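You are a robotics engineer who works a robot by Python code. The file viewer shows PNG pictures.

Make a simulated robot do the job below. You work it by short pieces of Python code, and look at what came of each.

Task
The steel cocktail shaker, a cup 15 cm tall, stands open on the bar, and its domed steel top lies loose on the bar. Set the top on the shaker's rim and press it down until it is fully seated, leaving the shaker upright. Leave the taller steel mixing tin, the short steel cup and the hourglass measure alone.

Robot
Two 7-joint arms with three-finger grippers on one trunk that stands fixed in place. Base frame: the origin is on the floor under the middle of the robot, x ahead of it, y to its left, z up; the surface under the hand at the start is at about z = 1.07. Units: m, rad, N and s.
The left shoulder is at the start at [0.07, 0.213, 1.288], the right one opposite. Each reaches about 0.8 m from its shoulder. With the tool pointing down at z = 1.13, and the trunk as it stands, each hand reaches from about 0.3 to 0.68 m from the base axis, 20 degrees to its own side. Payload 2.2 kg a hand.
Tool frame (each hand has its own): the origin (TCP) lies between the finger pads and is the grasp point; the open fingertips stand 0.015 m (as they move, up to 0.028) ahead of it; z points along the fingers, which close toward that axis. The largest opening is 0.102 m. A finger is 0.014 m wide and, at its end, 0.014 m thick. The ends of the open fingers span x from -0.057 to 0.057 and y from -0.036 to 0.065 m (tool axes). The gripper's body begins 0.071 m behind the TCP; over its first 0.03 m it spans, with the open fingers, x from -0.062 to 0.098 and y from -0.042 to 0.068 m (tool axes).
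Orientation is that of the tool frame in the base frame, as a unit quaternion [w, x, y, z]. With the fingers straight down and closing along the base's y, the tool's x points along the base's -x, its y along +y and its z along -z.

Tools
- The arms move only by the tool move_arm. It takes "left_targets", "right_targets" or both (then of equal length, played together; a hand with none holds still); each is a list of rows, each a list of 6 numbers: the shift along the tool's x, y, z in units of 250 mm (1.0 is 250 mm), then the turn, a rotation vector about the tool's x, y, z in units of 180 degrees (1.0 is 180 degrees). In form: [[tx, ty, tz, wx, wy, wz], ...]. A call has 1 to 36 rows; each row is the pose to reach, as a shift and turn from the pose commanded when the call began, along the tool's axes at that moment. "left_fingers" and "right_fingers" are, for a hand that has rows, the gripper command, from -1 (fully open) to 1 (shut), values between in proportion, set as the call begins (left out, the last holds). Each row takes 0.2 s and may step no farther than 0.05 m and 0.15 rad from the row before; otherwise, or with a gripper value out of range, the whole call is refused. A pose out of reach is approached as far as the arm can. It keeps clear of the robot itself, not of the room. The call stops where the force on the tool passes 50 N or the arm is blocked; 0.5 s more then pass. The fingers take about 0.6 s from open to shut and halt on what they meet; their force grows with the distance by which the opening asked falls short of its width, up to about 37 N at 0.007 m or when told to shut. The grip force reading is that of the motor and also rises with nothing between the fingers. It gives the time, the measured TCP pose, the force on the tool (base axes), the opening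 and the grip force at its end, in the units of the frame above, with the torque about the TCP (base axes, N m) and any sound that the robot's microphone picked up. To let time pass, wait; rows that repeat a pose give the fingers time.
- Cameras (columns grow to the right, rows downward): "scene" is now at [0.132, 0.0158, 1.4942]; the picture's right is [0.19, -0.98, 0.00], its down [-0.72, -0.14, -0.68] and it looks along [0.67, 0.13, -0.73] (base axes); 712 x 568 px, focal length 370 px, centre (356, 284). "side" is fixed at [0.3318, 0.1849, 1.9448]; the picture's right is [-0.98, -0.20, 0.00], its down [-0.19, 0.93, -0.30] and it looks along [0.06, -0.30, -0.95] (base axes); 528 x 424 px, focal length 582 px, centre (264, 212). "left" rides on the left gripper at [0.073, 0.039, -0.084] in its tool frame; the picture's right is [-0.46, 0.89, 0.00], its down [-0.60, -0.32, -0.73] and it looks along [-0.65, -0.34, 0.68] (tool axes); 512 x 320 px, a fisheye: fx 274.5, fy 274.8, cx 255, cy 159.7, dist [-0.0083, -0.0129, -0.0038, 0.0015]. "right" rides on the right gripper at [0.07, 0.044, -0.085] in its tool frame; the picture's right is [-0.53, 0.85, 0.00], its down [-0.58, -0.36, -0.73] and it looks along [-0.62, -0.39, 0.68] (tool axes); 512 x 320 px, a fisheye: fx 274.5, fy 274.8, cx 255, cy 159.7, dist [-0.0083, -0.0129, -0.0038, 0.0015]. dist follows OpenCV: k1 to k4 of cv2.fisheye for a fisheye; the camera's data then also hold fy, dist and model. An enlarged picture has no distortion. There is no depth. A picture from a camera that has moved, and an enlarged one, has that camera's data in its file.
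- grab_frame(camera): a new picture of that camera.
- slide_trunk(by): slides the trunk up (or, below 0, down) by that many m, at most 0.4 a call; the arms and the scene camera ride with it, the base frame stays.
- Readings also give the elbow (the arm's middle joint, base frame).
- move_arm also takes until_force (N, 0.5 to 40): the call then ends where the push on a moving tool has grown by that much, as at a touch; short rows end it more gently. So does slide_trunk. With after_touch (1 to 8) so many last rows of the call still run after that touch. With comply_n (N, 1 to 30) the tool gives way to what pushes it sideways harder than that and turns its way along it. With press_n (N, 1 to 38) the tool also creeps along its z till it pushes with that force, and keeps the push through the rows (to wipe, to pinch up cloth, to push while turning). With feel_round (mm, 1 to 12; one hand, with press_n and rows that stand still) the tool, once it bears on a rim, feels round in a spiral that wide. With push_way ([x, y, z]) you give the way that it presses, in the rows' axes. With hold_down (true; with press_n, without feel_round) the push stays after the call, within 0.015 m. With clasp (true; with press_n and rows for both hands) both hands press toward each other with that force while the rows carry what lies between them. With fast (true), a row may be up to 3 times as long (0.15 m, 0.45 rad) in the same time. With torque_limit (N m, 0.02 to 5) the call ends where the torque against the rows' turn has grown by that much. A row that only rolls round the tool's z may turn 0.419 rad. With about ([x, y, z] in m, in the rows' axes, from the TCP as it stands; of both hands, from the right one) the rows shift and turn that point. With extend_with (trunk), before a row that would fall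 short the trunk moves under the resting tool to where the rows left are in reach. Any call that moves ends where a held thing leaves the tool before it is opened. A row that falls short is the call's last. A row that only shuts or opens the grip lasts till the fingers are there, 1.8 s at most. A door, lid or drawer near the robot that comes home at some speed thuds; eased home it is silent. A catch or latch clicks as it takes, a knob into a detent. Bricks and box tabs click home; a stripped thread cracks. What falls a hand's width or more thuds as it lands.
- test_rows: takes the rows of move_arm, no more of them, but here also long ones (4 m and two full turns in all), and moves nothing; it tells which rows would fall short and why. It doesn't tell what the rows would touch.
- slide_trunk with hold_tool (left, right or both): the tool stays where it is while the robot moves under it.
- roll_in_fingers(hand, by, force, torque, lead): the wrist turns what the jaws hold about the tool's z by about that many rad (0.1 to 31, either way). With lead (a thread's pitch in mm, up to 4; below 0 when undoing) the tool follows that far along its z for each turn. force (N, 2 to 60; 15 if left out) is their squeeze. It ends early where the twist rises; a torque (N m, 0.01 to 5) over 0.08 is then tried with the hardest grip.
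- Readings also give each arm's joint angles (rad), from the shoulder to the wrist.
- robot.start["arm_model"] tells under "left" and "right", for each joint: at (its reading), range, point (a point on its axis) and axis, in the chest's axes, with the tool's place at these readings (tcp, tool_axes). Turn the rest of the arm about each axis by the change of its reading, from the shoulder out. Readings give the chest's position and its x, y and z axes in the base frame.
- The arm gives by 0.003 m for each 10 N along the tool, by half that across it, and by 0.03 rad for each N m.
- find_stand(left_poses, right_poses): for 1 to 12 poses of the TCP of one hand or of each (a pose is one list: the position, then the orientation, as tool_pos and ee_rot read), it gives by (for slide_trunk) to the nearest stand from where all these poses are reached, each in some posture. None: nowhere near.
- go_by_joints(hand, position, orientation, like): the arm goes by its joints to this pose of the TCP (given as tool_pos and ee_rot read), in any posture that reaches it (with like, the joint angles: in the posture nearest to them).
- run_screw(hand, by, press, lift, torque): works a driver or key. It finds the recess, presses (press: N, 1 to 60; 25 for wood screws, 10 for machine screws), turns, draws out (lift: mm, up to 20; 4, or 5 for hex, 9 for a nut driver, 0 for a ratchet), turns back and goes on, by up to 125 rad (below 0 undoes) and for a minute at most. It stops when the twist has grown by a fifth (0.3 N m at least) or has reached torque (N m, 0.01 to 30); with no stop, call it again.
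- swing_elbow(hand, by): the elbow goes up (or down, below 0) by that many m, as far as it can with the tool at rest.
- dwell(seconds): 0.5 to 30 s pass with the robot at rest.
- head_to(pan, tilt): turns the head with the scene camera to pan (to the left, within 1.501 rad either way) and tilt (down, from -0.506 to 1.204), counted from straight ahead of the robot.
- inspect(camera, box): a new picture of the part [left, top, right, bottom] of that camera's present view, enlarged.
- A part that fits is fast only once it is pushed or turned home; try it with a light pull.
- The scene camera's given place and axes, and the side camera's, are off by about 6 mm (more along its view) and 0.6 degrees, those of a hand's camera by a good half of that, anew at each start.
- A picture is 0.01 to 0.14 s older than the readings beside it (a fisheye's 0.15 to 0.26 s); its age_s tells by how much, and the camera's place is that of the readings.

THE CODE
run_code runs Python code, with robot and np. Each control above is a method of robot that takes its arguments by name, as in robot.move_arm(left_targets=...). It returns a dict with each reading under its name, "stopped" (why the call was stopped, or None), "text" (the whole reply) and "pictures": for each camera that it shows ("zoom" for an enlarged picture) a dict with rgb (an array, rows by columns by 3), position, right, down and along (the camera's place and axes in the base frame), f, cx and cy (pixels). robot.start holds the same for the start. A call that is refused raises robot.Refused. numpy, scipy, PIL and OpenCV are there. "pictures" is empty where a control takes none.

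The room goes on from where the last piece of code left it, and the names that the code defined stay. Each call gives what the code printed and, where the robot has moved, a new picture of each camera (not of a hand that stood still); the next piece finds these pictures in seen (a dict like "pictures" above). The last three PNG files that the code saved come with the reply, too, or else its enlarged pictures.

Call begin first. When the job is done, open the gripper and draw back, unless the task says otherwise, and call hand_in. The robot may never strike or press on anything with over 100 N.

Request:
begin()

```text
The code runs in /workdir/runs/start0.
time: 0.0
left_tool_pos: [0.3611, 0.2013, 1.383]
left_ee_rot: [-0.001, 0.0, 1.0, -0.001]
left_force: [0.2, 0.1, 0.3]
left_wrist_torque: [-0.01, 0.0, 0.01]
left_grip_width: 0.0999
left_grip_force: 0.1
left_joint angles: [2.416, 0.782, -1.611, 1.703, 2.286, -2.011, 1.075]
left_elbow: [0.2226, 0.4063, 1.4594]
right_tool_pos: [0.4228, -0.1458, 1.3607]
right_ee_rot: [0.001, 0.0, 1.0, 0.0]
right_force: [-1.8, -0.5, 0.3]
right_wrist_torque: [0.03, 0.0, 0.01]
right_grip_width: 0.0996
right_grip_force: 0.1
right_joint angles: [2.176, 0.578, -1.454, 1.524, -1.042, 2.011, -2.042]
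right_elbow: [0.291, -0.3541, 1.4421]
trunk travel left (down, up): [-0.825, 0.115]
chest position: [-0.0001, 0.0003, 1.2873]
chest axes: [[1.0, 0.0004, 0.0], [-0.0004, 1.0, 0.0], [0.0, 0.0, 1.0]]
head pan, tilt: [0.19, 0.824]
at 0 s; pictures: scene, right, left, side
```

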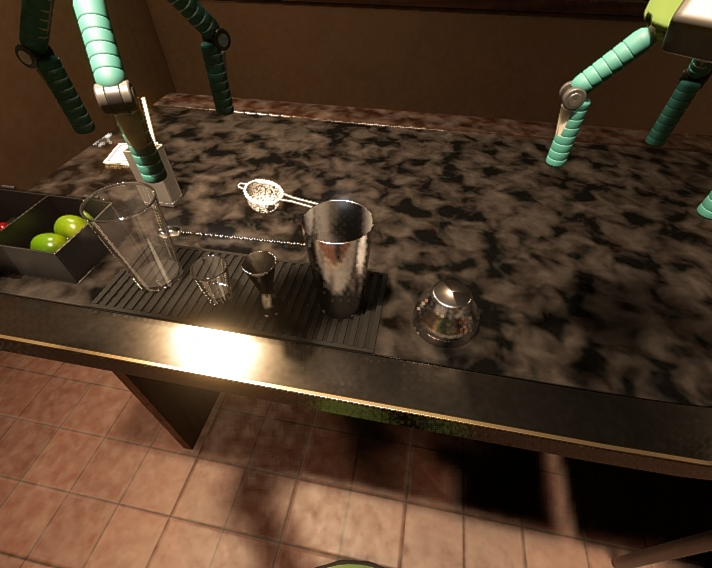

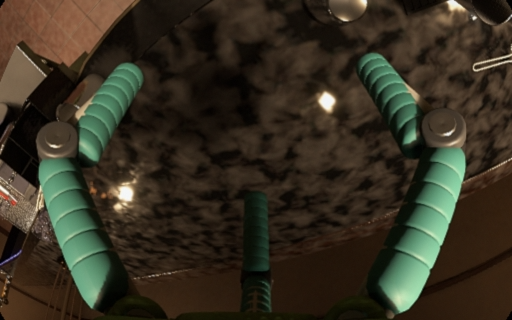

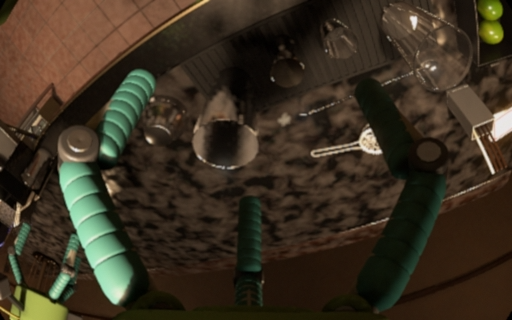

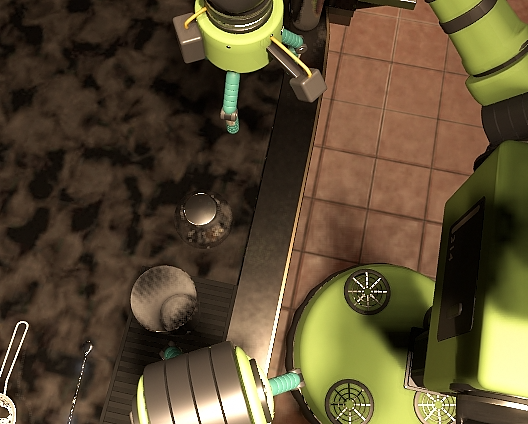

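```python
import json
from PIL import Image
print({k:v for k,v in robot.start.items() if k not in('pictures','text')})
for k,p in robot.start['pictures'].items():
    print(k,{a:b for a,b in p.items() if a!='rgb'})
r=robot.inspect(camera='scene',box=[280,180,500,360])
r2=robot.inspect(camera='side',box=[110,170,270,350])
r3=robot.inspect(camera='scene',box=[60,160,320,350])
```

```text
{'stopped': None, 'time': 0.0, 'left_tool_pos': [0.3611, 0.2013, 1.383], 'left_ee_rot': [-0.001, 0.0, 1.0, -0.001], 'left_force': [0.2, 0.1, 0.3], 'left_wrist_torque': [-0.01, 0.0, 0.01], 'left_grip_width': 0.0999, 'left_grip_force': 0.1, 'left_joint angles': [2.416, 0.782, -1.611, 1.703, 2.286, -2.011, 1.075], 'left_elbow': [0.2226, 0.4063, 1.4594], 'right_tool_pos': [0.4228, -0.1458, 1.3607], 'right_ee_rot': [0.001, 0.0, 1.0, 0.0], 'right_force': [-1.8, -0.5, 0.3], 'right_wrist_torque': [0.03, 0.0, 0.01], 'right_grip_width': 0.0996, 'right_grip_force': 0.1, 'right_joint angles': [2.176, 0.578, -1.454, 1.524, -1.042, 2.011, -2.042], 'right_elbow': [0.291, -0.3541, 1.4421], 'trunk travel left (down, up)': [-0.825, 0.115], 'chest position': [-0.0001, 0.0003, 1.2873], 'chest axes': [[1.0, 0.0004, 0.0], [-0.0004, 1.0, 0.0], [0.0, 0.0, 1.0]], 'head pan, tilt': [0.19, 0.824], 'arm_model': {'left': {'at': [2.41588, 0.78226, -1.61059, 1.70257, 2.28656, -2.0101, 1.0753], 'range': [[-1.15192, 2.96706], [-0.40143, 2.56563], [-2.56563, 2.56563], [0.03491, 2.51327], [-2.86234, 2.86234], [-2.00713, 2.00713], [-3.00197, 3.00197]], 'point': [[0.07, 0.1462, 0.0], [0.07, 0.2133, 0.0], [0.1126, 0.2771, 0.048], [0.2263, 0.4055, 0.1744], [0.2799, 0.3521, 0.2294], [0.3615, 0.2015, 0.3101], [0.3615, 0.2014, 0.2551]], 'axis': [[0.0, -1.0, 0.0], [-0.7481, 0.0, 0.6636], [-0.4707, -0.7049, -0.5306], [0.7289, 0.0282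, -0.6841], [-0.431, 0.7952, -0.4264], [-0.8797, -0.4755, 0.0024], [0.0015, 0.0023, 1.0]], 'slides': [False, False, False, False, False, False, False], 'tcp': [0.3612, 0.201, 0.0966], 'tool_axes': [[-1.0, -0.0001, 0.0015], [-0.0001, 1.0, -0.0023], [-0.0015, -0.0023, -1.0]]}, 'right': {'at': [2.1759, 0.57701, -1.45403, 1.5235, -1.04179, 2.00992, -2.04273], 'range': [[-1.15192, 2.96706], [-0.40143, 2.56563], [-2.56563, 2.56563], [0.03491, 2.51327], [-2.86234, 2.86234], [-2.00713, 2.00713], [-3.00197, 3.00197]], 'point': [[0.07, -0.1462, 0.0], [0.07, -0.2133, 0.0], [0.1324, -0.2626, 0.0431], [0.2888, -0.3539, 0.1554], [0.3447, -0.2989, 0.2065], [0.4226, -0.1464, 0.2871], [0.4227, -0.1463, 0.2321]], 'axis': [[0.0, -1.0, 0.0], [0.5688, 0.0, -0.8225], [0.6893, -0.5455, 0.4767], [-0.6172, -0.0976, 0.7807], [0.4115, 0.8057, 0.4261], [-0.8905, 0.4551, -0.0005], [0.0009, 0.0006, -1.0]], 'slides': [False, False, False, False, False, False, False], 'tcp': [0.4228, -0.1462, 0.0736], 'tool_axes': [[-1.0, 0.0005, -0.0009], [0.0005, 1.0, 0.0006], [0.0009, 0.0006, -1.0]]}}}
scene {'position': array([0.132 , 0.0158, 1.4942]), 'right': array([ 0.1899, -0.9818,  0.    ]), 'down': array([-0.7202, -0.1393, -0.6797]), 'along': array([ 0.6673,  0.1291, -0.7335]), 'f': 369.8, 'cx': 356.0, 'cy': 284.0, 'age_s': 0.023}
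right {'position': array([ 0.352 , -0.1023,  1.4449]), 'right': array([5.342e-01, 8.454e-01, 6.000e-04]), 'down': array([ 0.5758, -0.3645,  0.7319]), 'along': array([ 0.619 , -0.3907, -0.6815]), 'f': 274.5, 'cx': 255.0, 'cy': 159.7, 'fy': 274.8, 'dist': array([-0.0083, -0.0129, -0.0038,  0.0015]), 'model': 'fisheye', 'age_s': 0.184}
left {'position': array([0.2885, 0.242 , 1.4685]), 'right': array([ 0.4635,  0.8861, -0.0032]), 'down': array([ 0.6057, -0.3142,  0.731 ]), 'along': array([ 0.6468, -0.3407, -0.6824]), 'f': 274.5, 'cx': 255.0, 'cy': 159.7, 'fy': 274.8, 'dist': array([-0.0083, -0.0129, -0.0038,  0.0015]), 'model': 'fisheye', 'age_s': 0.182}
side {'position': array([0.3318, 0.1849, 1.9448]), 'right': array([-0.9792, -0.2029,  0.    ]), 'down': array([-0.1933,  0.9328, -0.3041]), 'along': array([ 0.0617, -0.2977, -0.9526]), 'f': 582.5, 'cx': 264.0, 'cy': 212.0, 'age_s': 0.032}
at 0 s; pictures: 002_zoom.png, 003_zoom.png, 004_zoom.png
```

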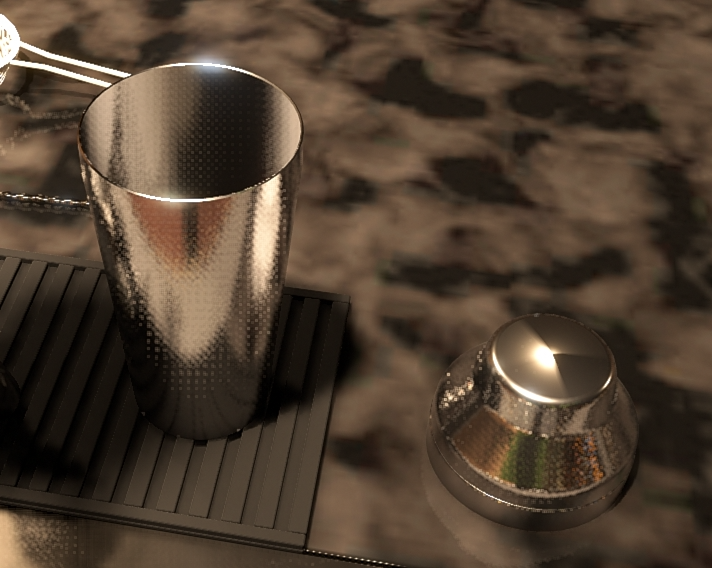

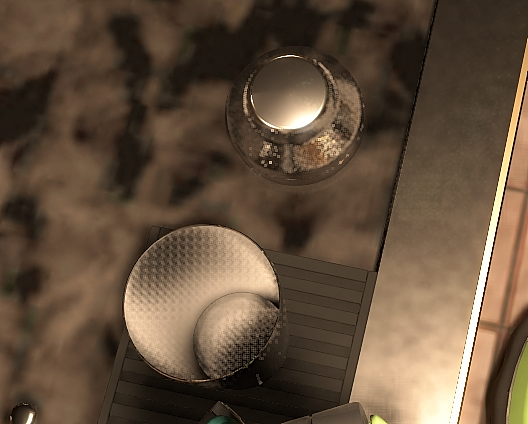

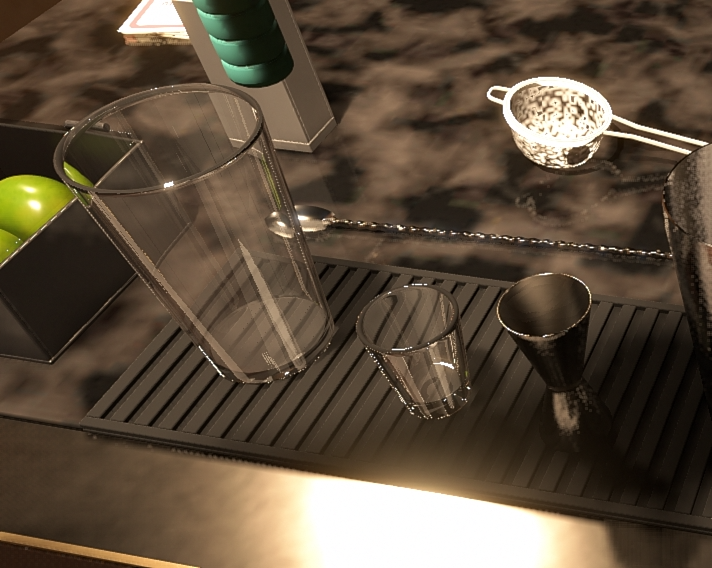

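```python
import cv2
def ray(p,u,v):
    if p.get('model')=='fisheye':
        K=np.array([[p['f'],0,p['cx']],[0,p['fy'],p['cy']],[0,0,1.]])
        x,y=cv2.fisheye.undistortPoints(np.array([[[u,v]]],float),K,np.array(p['dist'],float))[0,0]
    else:
        x=(u-p['cx'])/p['f']; y=(v-p['cy'])/p['f']
    d=np.array(p['right'])*x+np.array(p['down'])*y+np.array(p['along'])
    return np.array(p['position']),d/np.linalg.norm(d)
def onz(p,u,v,z):
    o,d=ray(p,u,v); return o+d*(z-o[2])/d[2]
def tri(*rs):
    A=np.zeros((3,3));b=np.zeros(3)
    for o,d in rs:
        M=np.eye(3)-np.outer(d,d);A+=M;b+=M@o
    x=np.linalg.solve(A,b)
    return x,[np.linalg.norm(np.cross(x-o,d)) for o,d in rs]
def proj(p,X):
    X=np.atleast_2d(X)-np.array(p['position'])
    c=np.stack([X@np.array(p['right']),X@np.array(p['down']),X@np.array(p['along'])],1)
    if p.get('model')=='fisheye':
        r=np.hypot(c[:,0],c[:,1]);th=np.arctan2(r,c[:,2]);k=p['dist']
        td=th*(1+k[0]*th**2+k[1]*th**4+k[2]*th**6+k[3]*th**8)
        return np.stack([p['cx']+p['f']*td*c[:,0]/r,p['cy']+p['fy']*td*c[:,1]/r],1)
    return np.stack([p['cx']+p['f']*c[:,0]/c[:,2],p['cy']+p['f']*c[:,1]/c[:,2]],1)
zs=r['pictures']['zoom'];zd=r2['pictures']['zoom']
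print({a:b for a,b in zs.items() if a!='rgb'});print({a:b for a,b in zd.items() if a!='rgb'})
print('rim',tri(ray(zs,191,131),ray(zd,202,303)))
print('cap',tri(ray(zs,553,358),ray(zd,288,92)))
for z in (1.22,1.23,1.25): print(z,np.linalg.norm(onz(zs,80,135,z)-onz(zs,303,128,z)),np.linalg.norm(onz(zd,124,303,z)-onz(zd,280,303,z)))
ims=[]
for i,(pan,tilt) in enumerate([(-0.75,0.6),(0.95,0.6)]):
    robot.head_to(pan=pan,tilt=tilt)
    g=robot.grab_frame(camera='scene')['pictures']['scene'];ims.append(g)
    Image.fromarray(g['rgb']).save(f'look{i}.png')
robot.head_to(pan=0.0,tilt=0.75)
```

```text
{'position': array([0.132 , 0.0158, 1.4942]), 'right': array([ 0.1899, -0.9818,  0.    ]), 'down': array([-0.7202, -0.1393, -0.6797]), 'along': array([ 0.6673,  0.1291, -0.7335]), 'f': 1167.0, 'cx': 248.7, 'cy': 328.2, 'age_s': 0.023}
{'position': array([0.3318, 0.1849, 1.9448]), 'right': array([-0.9792, -0.2029,  0.    ]), 'down': array([-0.1933,  0.9328, -0.3041]), 'along': array([ 0.0617, -0.2977, -0.9526]), 'f': 1372.0, 'cx': 438.3, 'cy': 98.9, 'age_s': 0.032}
rim (array([0.47543339, 0.09970193, 1.224004  ]), [np.float64(0.004709815493554344), np.float64(0.004709815493554372)])
cap (array([ 0.47750291, -0.05247437,  1.12467097]), [np.float64(0.0040936836669953755), np.float64(0.004093683666995388)])
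1.22 0.08462220533230967 0.08259024869740408
1.23 0.08153605634134292 0.08145075851118164
1.25 0.07536375835940928 0.07917177813873677
at 5 s; pictures: scene, side, look0.png, look1.png
```

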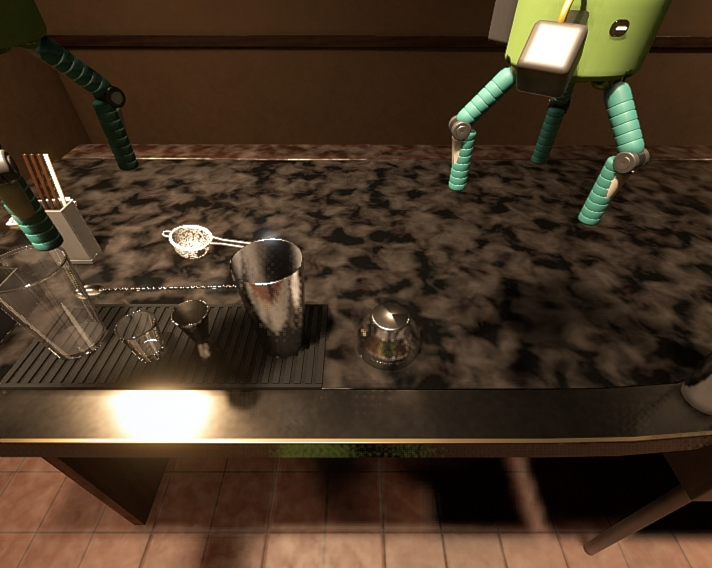

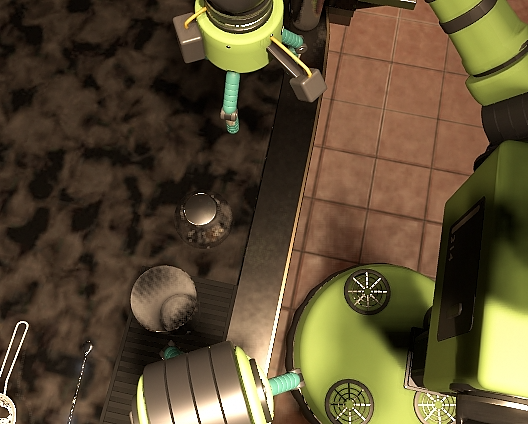

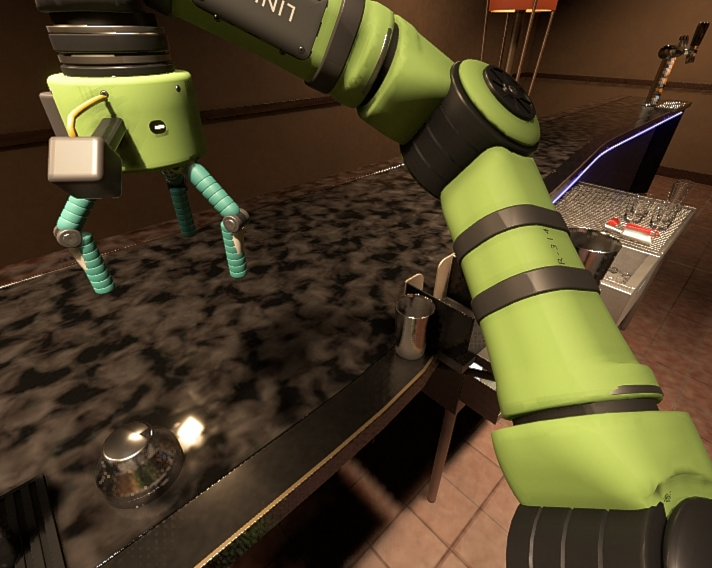

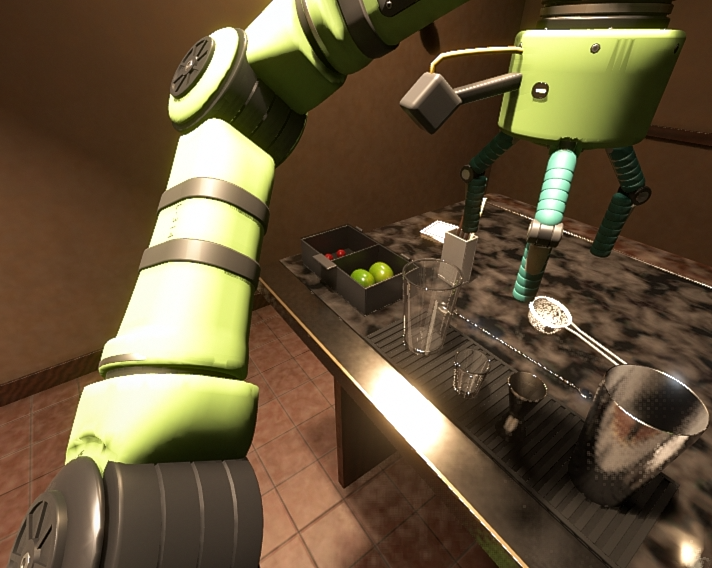

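```python
g=ims[0]
b=onz(g,411,348,1.07);print('other cup base',b)
o,d=ray(g,415,306); t=np.dot(b[:2]-o[:2],d[:2])/np.dot(d[:2],d[:2]);print('top',o+t*d, 'diam',np.linalg.norm(onz(g,396,306,(o+t*d)[2])-onz(g,435,306,(o+t*d)[2])))
zt=robot.inspect(camera='scene',box=[335,285,445,385])['pictures']['zoom']
zc=robot.inspect(camera='scene',box=[200,225,340,365])['pictures']['zoom']
zt2=robot.inspect(camera='side',box=[160,180,248,256])['pictures']['zoom']
```

```text
other cup base [ 0.38870341 -0.44402446  1.07      ]
top [ 0.38975267 -0.44327381  1.15984202] diam 0.060909287363985674
at 5 s; pictures: 011_zoom.png, 012_zoom.png, 013_zoom.png
```

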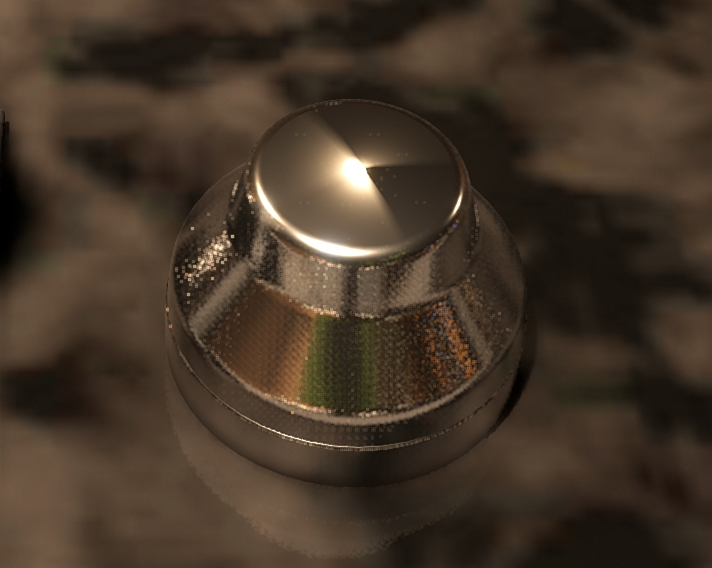

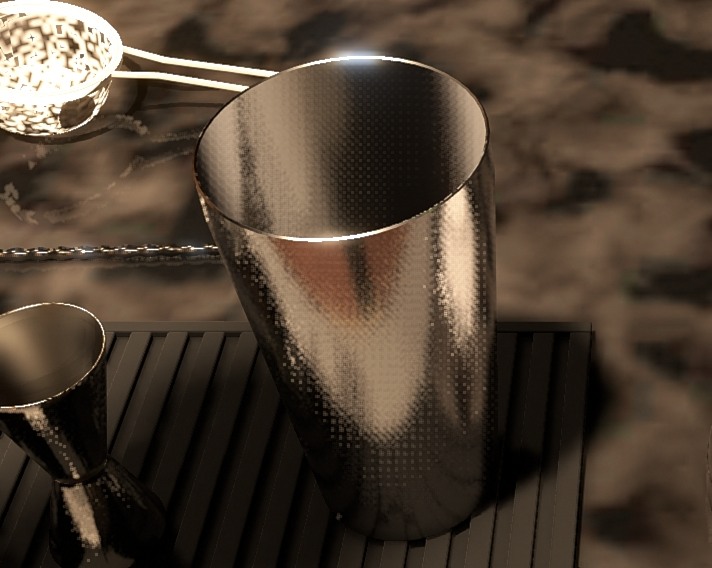

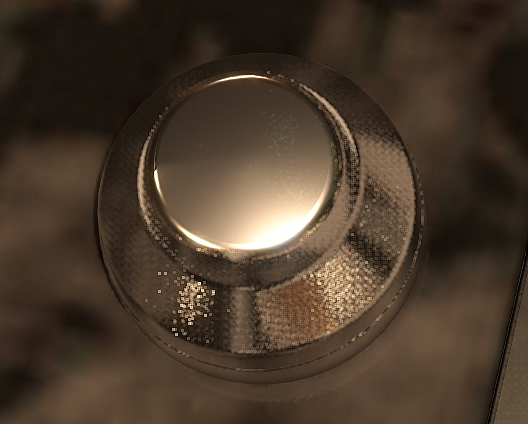

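```python
from scipy.spatial.transform import Rotation as Rot, Slerp
def q2R(q): return Rot.from_quat([q[1],q[2],q[3],q[0]])
def R2q(R):
    q=R.as_quat(); return [q[3],q[0],q[1],q[2]]
DOWN=q2R([0,0,1,0])
def yaw(a): return Rot.from_euler('z',a,degrees=True)*DOWN
cmd={h:(np.array(robot.start[h+'_tool_pos']),q2R(robot.start[h+'_ee_rot'])) for h in('left','right')}
last=None
def rows_to(h,p,R=None,step=0.03,astep=0.12,hold=0,n=None):
    p0,R0=cmd[h]
    if R is None:R=R0
    dp=R0.inv().apply(np.array(p)-p0);rv=(R0.inv()*R).as_rotvec()
    if n is None:n=int(max(1,np.ceil(np.linalg.norm(dp)/step),np.ceil(np.linalg.norm(rv)/astep)))
    rows=[list(dp*(i/n)/0.25)+list(rv*(i/n)/np.pi) for i in range(1,n+1)]
    return rows+[rows[-1]]*hold,R
def show(r,h):
    print(h,'t',r['time'],'stop',r['stopped'],'pos',r[h+'_tool_pos'],'rot',r[h+'_ee_rot'],'F',r[h+'_force'],'T',r[h+'_wrist_torque'],'w',r[h+'_grip_width'],'gf',r[h+'_grip_force'])
def go(h,p,R=None,fingers=None,step=0.03,astep=0.12,hold=0,n=None,verbose=True,**kw):
    global last
    rows,R=rows_to(h,p,R,step,astep,hold,n)
    a={h+'_targets':rows}
    if fingers is not None:a[h+'_fingers']=fingers
    r=robot.move_arm(**a,**kw);last=r
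    if r['stopped'] or np.linalg.norm(np.array(r[h+'_tool_pos'])-p)>0.004 or kw:
        cmd[h]=(np.array(r[h+'_tool_pos']),q2R(r[h+'_ee_rot']))
        print(r['text'])
    else: cmd[h]=(np.array(p,float),R)
    if verbose:show(r,h)
    return r
def test(h,p,R=None):
    rows,R=rows_to(h,p,R)
    return robot.test_rows(**{h+'_targets':rows})['text']
print(test('left',[0.38,0.33,1.40]))
print(test('right',[0.477,-0.052,1.20],DOWN))
print(test('right',[0.475,0.10,1.30],DOWN))
print(test('right',[0.475,0.10,1.35],DOWN))
```

```text
every row is in reach
every row is in reach
every row is in reach
right hand would fall short: row 9 (row 9: the arm would meet the robot's body; short by 0.008 m and 0.0 rad; the last pose is in reach with the trunk moved by 0.1 m; with extend_with the robot looks for a place from which the rows are in reach)
at 5 s; pictures: scene, side
```

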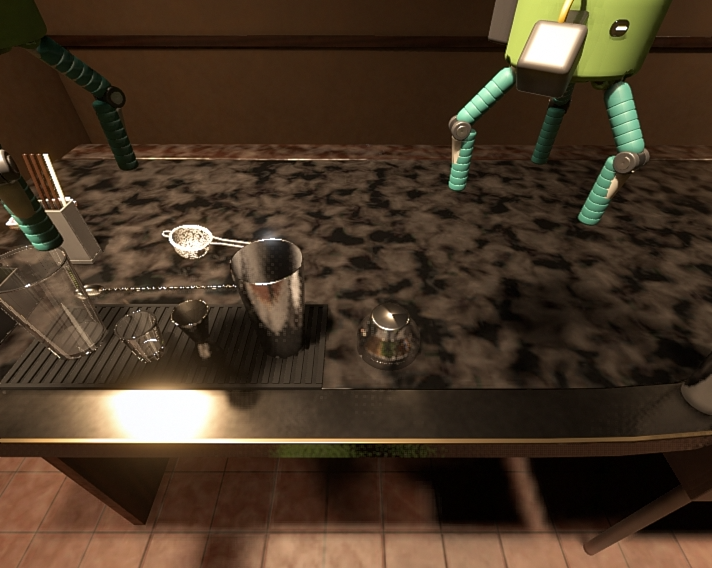

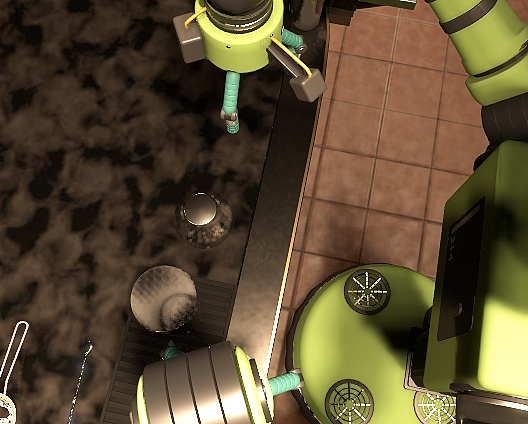

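```python
go('left',[0.38,0.36,1.40],DOWN)
views={}
def snap(name,cam='right',box=None):
    robot.dwell(seconds=0.5)
    g=(robot.grab_frame(camera=cam)['pictures'][cam] if box is None else robot.inspect(camera=cam,box=box)['pictures']['zoom'])
    views[name]=g;return g
go('right',[0.46,0.0,1.34],DOWN)
snap('A')
go('right',[0.475,0.10,1.29],DOWN)
g=snap('B')
Image.fromarray(views['A']['rgb']).resize((1024,640),Image.LANCZOS).save('A.png')
Image.fromarray(views['B']['rgb']).resize((1024,640),Image.LANCZOS).save('B.png')
```

```text
left t 7.1 stop None pos [0.3808, 0.363, 1.3994] rot [-0.001, 0.0, 1.0, -0.003] F [0.2, 0.6, -0.1] T [0.0, -0.02, 0.0] w 0.0999 gf 0.0
right t 8.9 stop None pos [0.4593, -0.0005, 1.3405] rot [0.0, 0.0, 1.0, 0.0] F [-0.3, 0.0, 0.0] T [0.01, -0.01, 0.02] w 0.0996 gf 0.1
right t 11.6 stop None pos [0.4746, 0.0983, 1.291] rot [0.001, 0.0, 1.0, 0.0] F [0.7, -0.7, -0.9] T [-0.02, 0.0, 0.02] w 0.0996 gf 0.0
at 12 s; pictures: scene, right, left, side, A.png, B.png
```

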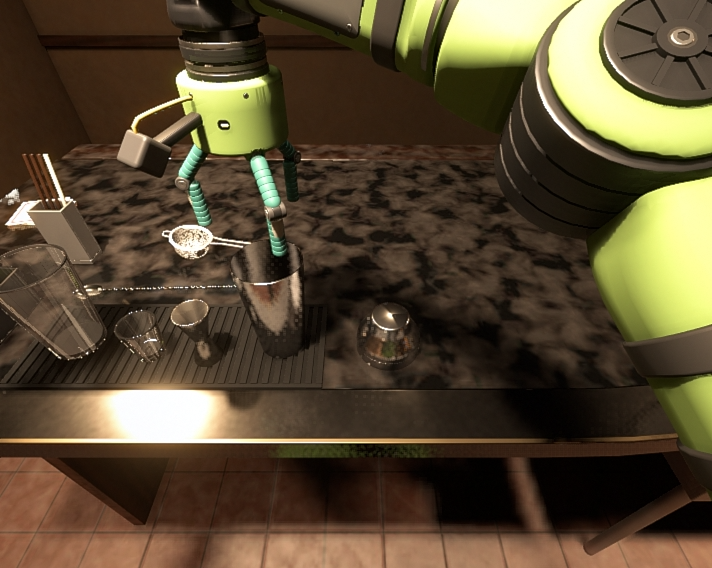

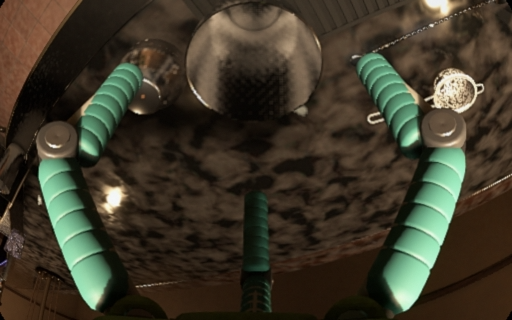

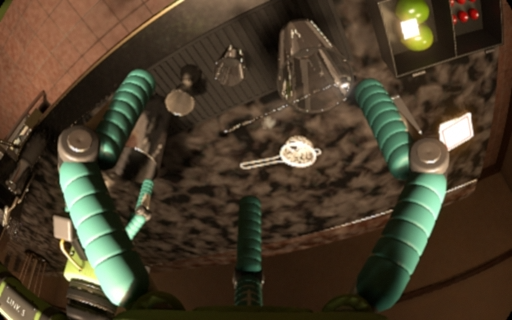

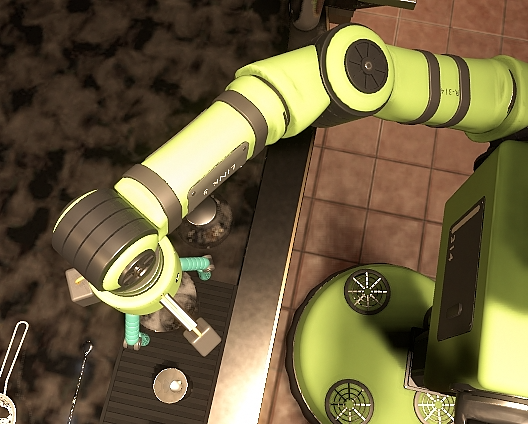

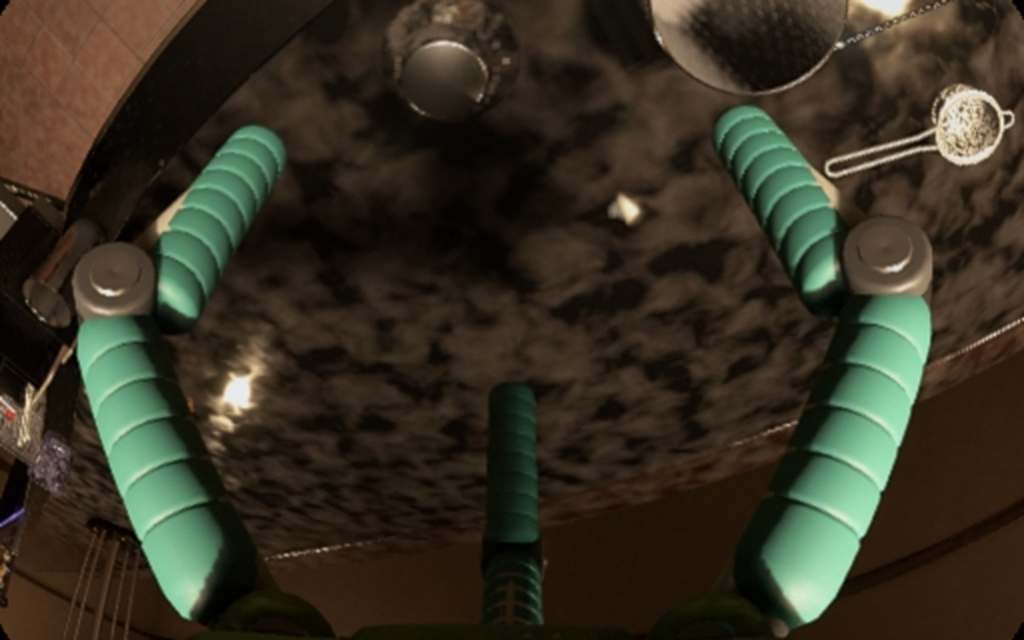

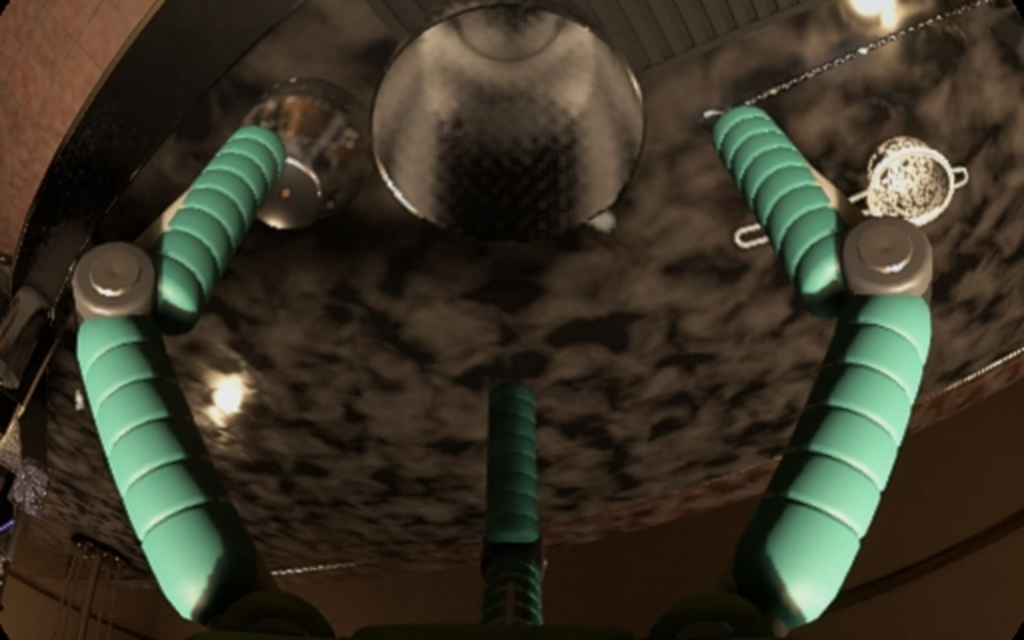

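```python
print(last['right_joint angles'])
for a in(-120,-90,-60,60,90,120): print(a,test('right',[0.475,0.10,1.28],yaw(a)))
def snap(name,cam='right',box=None):
    d=robot.dwell(seconds=0.5)
    g=(robot.grab_frame(camera=cam)['pictures'][cam] if box is None else robot.inspect(camera=cam,box=box)['pictures']['zoom'])
    g=dict(g);h=cam if cam in('left','right') else 'right'
    g['tp']=np.array(d[h+'_tool_pos']);g['tR']=q2R(d[h+'_ee_rot'])
    views[name]=g;return g
go('right',[0.475,0.10,1.275],DOWN)
g=snap('C0',box=[165,0,345,160])
print({a:b for a,b in g.items() if a!='rgb'})
```

```text
[2.117, -0.206, -1.686, 0.82, -1.025, 1.77, -2.091]
-120 every row is in reach
-90 every row is in reach
-60 every row is in reach
60 every row is in reach
90 right hand would fall short: row 10, 11, 12, 13, 14 (row 10: joint 6, 7 at its end (1 is at the shoulder); short by 0.001 m and 0.122 rad; another posture of the arm reaches the last pose; with extend_with the robot looks for a place from which the rows are in reach)
120 right hand would fall short: row 10, 11, 12, 13, 14, 15, 16, 17, 18 (row 10: joint 6, 7 at its end (1 is at the shoulder); short by 0.002 m and 0.157 rad; another posture of the arm reaches the last pose; with extend_with the robot looks for a place from which the rows are in reach)
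right t 13.1 stop None pos [0.4752, 0.0991, 1.2753] rot [0.001, 0.0, 1.0, 0.0] F [0.0, 0.5, -0.6] T [-0.02, 0.01, -0.02] w 0.0996 gf 0.1
{'position': array([0.4028, 0.1434, 1.3596]), 'right': array([ 5.351e-01,  8.448e-01, -3.000e-04]), 'down': array([ 0.5756, -0.3643,  0.7321]), 'along': array([ 0.6184, -0.392 , -0.6811]), 'f': 655.2, 'cx': 255.8, 'cy': 482.2, 'age_s': 0.186, 'tp': array([0.4753, 0.0988, 1.2752]), 'tR': Rotation.from_matrix(array([[-0.999998,  0.      ,  0.002   ],
                            [ 0.      ,  1.      ,  0.      ],
                            [-0.002   ,  0.      , -0.999998]]))}
at 14 s; pictures: scene, right, side, 035_zoom.png
```

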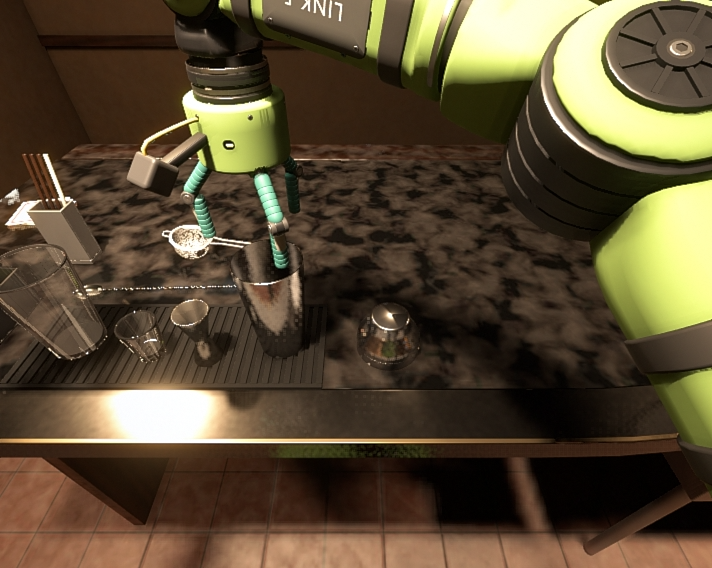

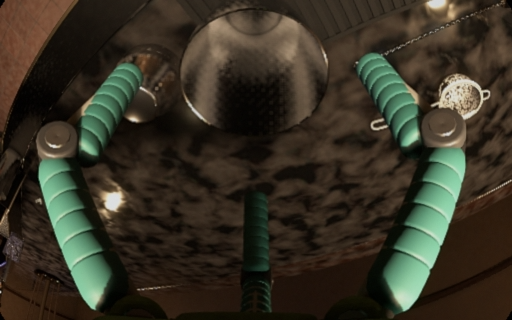

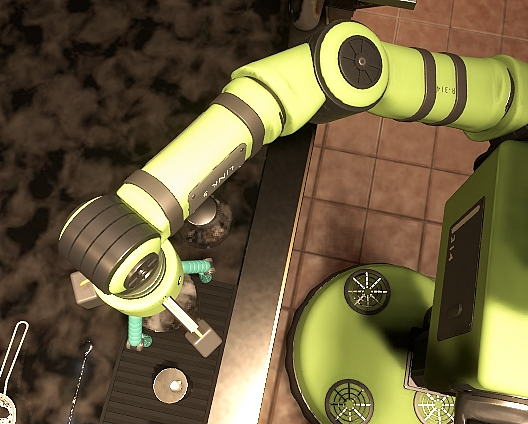

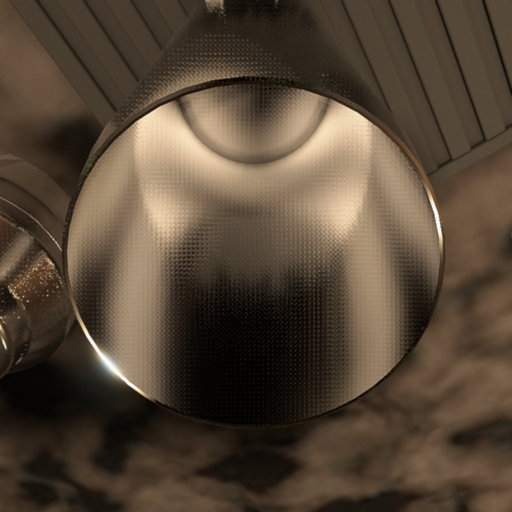

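```python
for nm,a in(('C1',50),('C2',-60),('C3',-125)):
    go('right',[0.475,0.10,1.275],yaw(a),hold=2)
    g=snap(nm,box=[165,0,345,160]);print(g['tp'])
go('right',[0.475,0.10,1.30],DOWN)
```

```text
right t 15.8 stop None pos [0.4743, 0.1009, 1.2761] rot [0.001, -0.424, 0.906, 0.001] F [0.2, 0.3, 0.2] T [0.0, 0.02, -0.03] w 0.0996 gf 0.1
[0.4745 0.1009 1.2762]
right t 20.6 stop None pos [0.4764, 0.0995, 1.2766] rot [0.0, 0.5, 0.866, -0.001] F [0.1, -0.4, 0.3] T [0.03, 0.01, 0.0] w 0.0996 gf 0.0
[0.4764 0.0994 1.2767]
right t 23.5 stop None pos [0.4753, 0.0995, 1.2769] rot [0.0, 0.888, 0.46, 0.0] F [1.0, 0.5, 0.7] T [-0.01, -0.01, 0.0] w 0.0996 gf 0.1
[0.4753 0.0995 1.277 ]
right t 28.3 stop None pos [0.4745, 0.099, 1.3013] rot [-0.001, -0.001, 1.0, 0.001] F [0.1, -0.4, -0.2] T [-0.02, 0.03, -0.05] w 0.0996 gf 0.0
at 28 s; pictures: scene, right, side, 039_zoom.png, 042_zoom.png, 045_zoom.png
```

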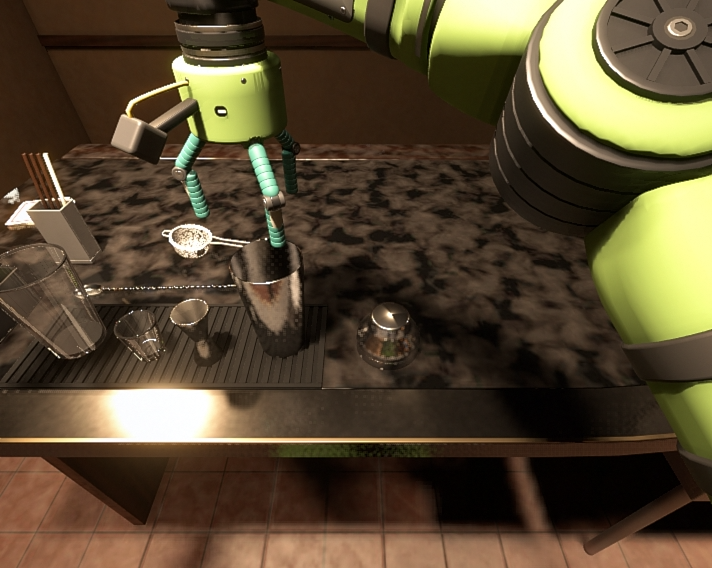

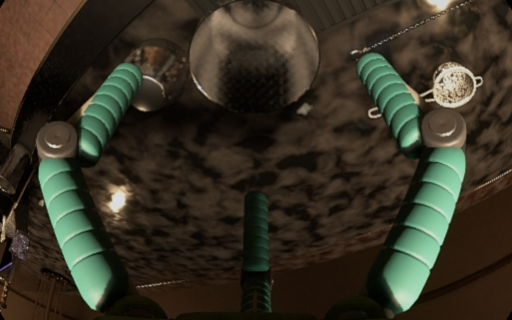

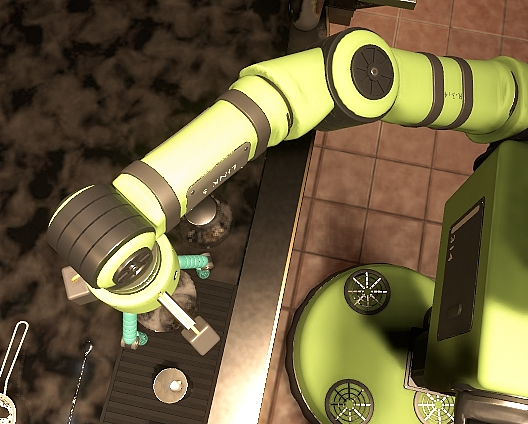

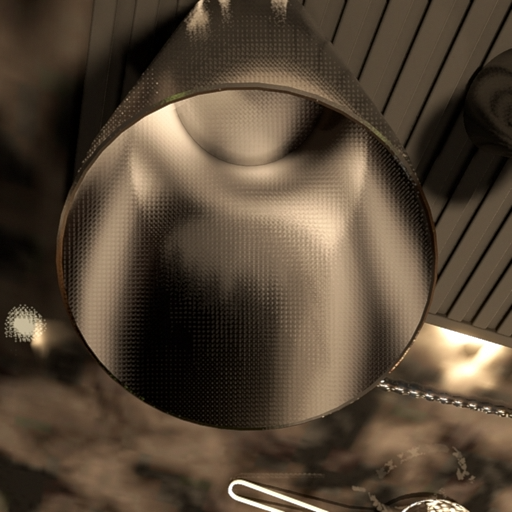

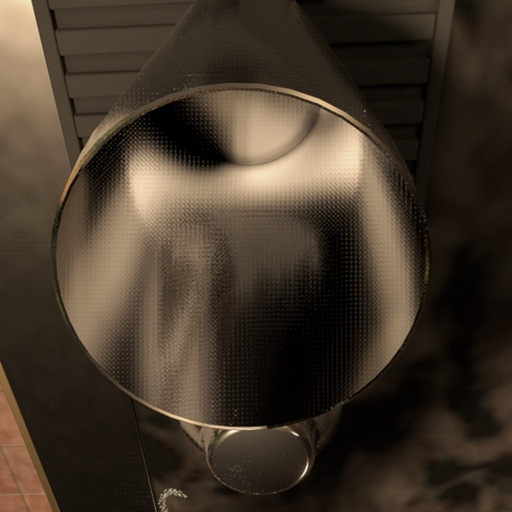

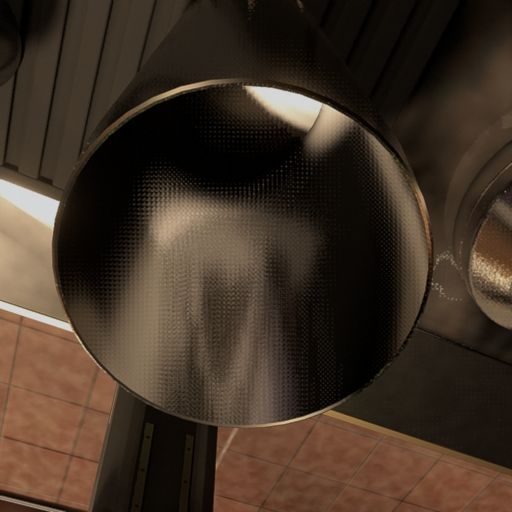

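```python
from scipy.optimize import least_squares
ext={'C0':(62,445,76,427),'C1':(57,438,83,430),'C2':(52,431,83,430),'C3':(53,434,79,426)}
def corr(g,c):
    g=dict(g);R=g['tR'];dR=Rot.from_rotvec(R.apply(c[3:6]))
    g['position']=g['position']+R.apply(c[:3])
    for k in('right','down','along'):g[k]=dR.apply(g[k])
    return g
th=np.linspace(0,2*np.pi,360)
def circ(c,r): return np.array(c)+r*np.stack([np.cos(th),np.sin(th),0*th],1)
def extent(g,c,r):
    P=proj(g,circ(c,r));return np.array([P[:,0].min(),P[:,0].max(),P[:,1].min(),P[:,1].max()])
def res(x):
    o=[]
    for k,e in ext.items(): o+=list((extent(corr(views[k],x[4:]),x[:3],x[3])-e)/1.5)
    return np.r_[o,x[4:7]/0.003,x[7:]/0.006]
s=least_squares(res,np.r_[0.475,0.1,1.226,0.042,np.zeros(6)],x_scale=0.001)
print(s.x.round(4),s.fun.round(1)); print(np.sqrt(np.diag(np.linalg.inv(s.jac.T@s.jac))).round(4))
cal=s.x[4:]
go('right',[0.477,-0.055,1.30],DOWN)
go('right',[0.477,-0.055,1.17],DOWN,hold=2)
g=snap('T0',box=[165,0,345,160]);print(g['tp'])
```

```text
[ 4.7390e-01  1.0060e-01  1.2097e+00  4.7400e-02  4.2000e-03  5.1000e-03
  4.0000e-04 -2.1000e-03 -3.0000e-04  1.0000e-03] [ 1.7 -0.5  4.5  1.8  1.5  1.3 -2.3 -1.  -3.5 -1.9 -1.1  0.1  1.1  0.5
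 -1.7 -0.2  1.4  1.7  0.1 -0.4 -0.1  0.2]
[0.0001 0.0001 0.0058 0.0015 0.0024 0.0018 0.003  0.0054 0.0049 0.0059]
time: 30.0
left_tool_pos: [0.381, 0.3602, 1.3997]
left_ee_rot: [-0.001, 0.0, 1.0, -0.002]
left_force: [-0.4, 0.3, 0.0]
left_wrist_torque: [-0.01, 0.03, 0.02]
left_grip_width: 0.0999
left_grip_force: 0.0
left_joint angles: [2.848, 0.899, -2.313, 1.442, 2.224, -2.018, 0.405]
left_elbow: [0.1483, 0.4376, 1.4763]
right_tool_pos: [0.4807, -0.056, 1.2976]
right_ee_rot: [-0.001, 0.0, 1.0, 0.002]
right_force: [0.0, 0.1, 0.9]
right_wrist_torque: [-0.02, 0.0, -0.02]
right_grip_width: 0.0996
right_grip_force: 0.0
right_joint angles: [2.168, 0.305, -1.724, 1.325, -1.026, 1.738, -2.119]
right_elbow: [0.3143, -0.2773, 1.4484]
right joints allow a turn about the tool's z of: [5.585, -0.873]
trunk travel left (down, up): [-0.825, 0.115]
chest position: [-0.0002, -0.0002, 1.2868]
chest axes: [[1.0, 0.0, 0.0], [0.0, 1.0, 0.0002], [0.0, -0.0002, 1.0]]
head pan, tilt: [0.0, 0.75]
right t 30.0 stop None pos [0.4807, -0.056, 1.2976] rot [-0.001, 0.0, 1.0, 0.002] F [0.0, 0.1, 0.9] T [-0.02, 0.0, -0.02] w 0.0996 gf 0.0
time: 31.8
left_tool_pos: [0.3806, 0.3606, 1.3997]
left_ee_rot: [-0.001, 0.0, 1.0, -0.002]
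left_force: [0.8, -0.1, 0.5]
left_mean force: [0.39, -0.2, 0.18]
left_wrist_torque: [0.02, 0.04, -0.01]
left_grip_width: 0.0999
left_grip_force: 0.1
left_joint angles: [2.848, 0.901, -2.313, 1.443, 2.222, -2.016, 0.407]
left_elbow: [0.1455, 0.4368, 1.4767]
right_tool_pos: [0.472, -0.0564, 1.1716]
right_ee_rot: [0.0, -0.001, 1.0, -0.002]
right_force: [-0.4, 0.4, 0.3]
right_mean force: [-0.04, 0.09, -0.2]
right_wrist_torque: [0.02, -0.04, -0.01]
right_grip_width: 0.0996
right_grip_force: 0.1
right_joint angles: [1.997, 0.382, -1.826, 1.611, -1.18, 1.477, -1.981]
right_elbow: [0.3352, -0.3011, 1.4002]
right joints allow a turn about the tool's z of: [5.411, -1.047]
trunk travel left (down, up): [-0.825, 0.115]
chest position: [-0.0006, 0.0008, 1.2875]
chest axes: [[1.0, 0.0, 0.0003], [0.0, 1.0, -0.0001], [-0.0003, 0.0001, 1.0]]
head pan, tilt: [0.0, 0.75]
right t 31.8 stop None pos [0.472, -0.0564, 1.1716] rot [0.0, -0.001, 1.0, -0.002] F [-0.4, 0.4, 0.3] T [0.02, -0.04, -0.01] w 0.0996 gf 0.1
[ 0.4722 -0.0565  1.1719]
at 32 s; pictures: scene, right, side, 051_zoom.png
```

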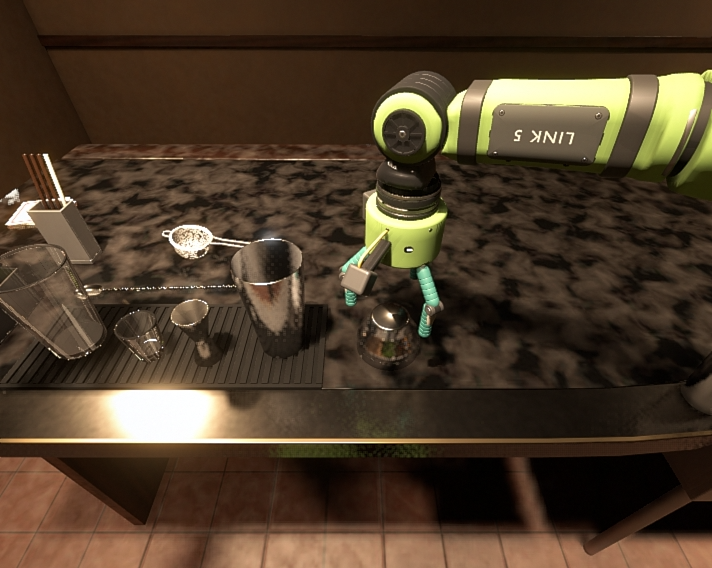

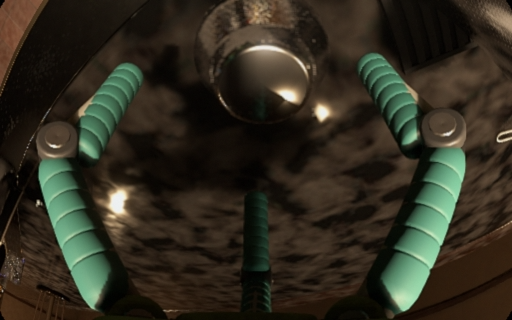

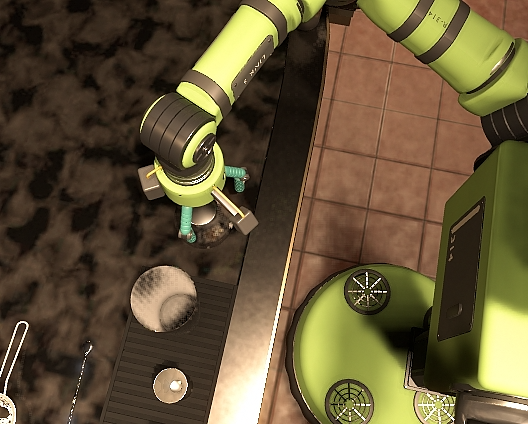

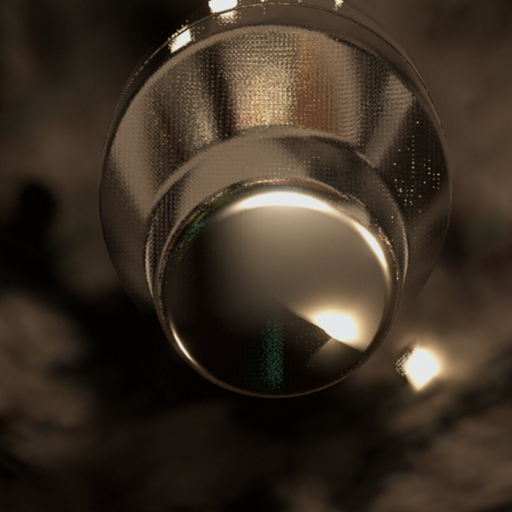

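```python
def go(h,p,R=None,fingers=None,step=0.02,astep=0.12,hold=2,n=None,verbose=True,**kw):
    global last
    rows,R=rows_to(h,p,R,step,astep,hold,n)
    a={h+'_targets':rows}
    if fingers is not None:a[h+'_fingers']=fingers
    r=robot.move_arm(**a,**kw);last=r
    if r['stopped'] or np.linalg.norm(np.array(r[h+'_tool_pos'])-p)>0.008 or kw.get('press_n') or kw.get('comply_n'):
        cmd[h]=(np.array(r[h+'_tool_pos']),q2R(r[h+'_ee_rot']))
        print(r['text'])
    else: cmd[h]=(np.array(p,float),R)
    if verbose:show(r,h)
    return r
cmd['right']=(np.array([0.473,-0.0555,1.172]),q2R(last['right_ee_rot']))
go('right',[0.475,-0.054,1.17],yaw(50))
g=snap('T1',box=[165,0,345,160]);print(g['tp'])
go('right',[0.475,-0.054,1.17],yaw(-20))
go('right',[0.42,-0.02,1.17],yaw(0))
g=snap('T2',box=[180,40,340,200]);print(g['tp'])
go('right',[0.38,0.0,1.15],yaw(0))
g=snap('T3',box=[180,90,340,250]);print(g['tp'])
```

```text
right t 34.3 stop None pos [0.4768, -0.0544, 1.1696] rot [0.002, -0.422, 0.907, -0.001] F [-0.7, -0.4, 0.0] T [-0.01, -0.04, -0.02] w 0.0996 gf 0.0
[ 0.4765 -0.0544  1.1694]
right t 37.5 stop None pos [0.4748, -0.0541, 1.1726] rot [0.0, 0.174, 0.985, -0.002] F [-0.9, 0.4, 0.5] T [0.04, 0.03, 0.04] w 0.0996 gf 0.1
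right t 38.8 stop None pos [0.422, -0.0191, 1.1725] rot [0.004, 0.001, 1.0, -0.002] F [-0.6, 0.6, -0.8] T [-0.01, 0.0, -0.02] w 0.0996 gf 0.2
[ 0.4218 -0.0192  1.1723]
right t 40.5 stop None pos [0.3803, 0.0001, 1.1509] rot [0.003, 0.001, 1.0, -0.002] F [0.3, 0.2, 0.8] T [0.04, 0.03, -0.01] w 0.0996 gf 0.0
[3.803e-01 2.000e-04 1.151e+00]
at 41 s; pictures: scene, right, side, 055_zoom.png, 059_zoom.png, 062_zoom.png
```

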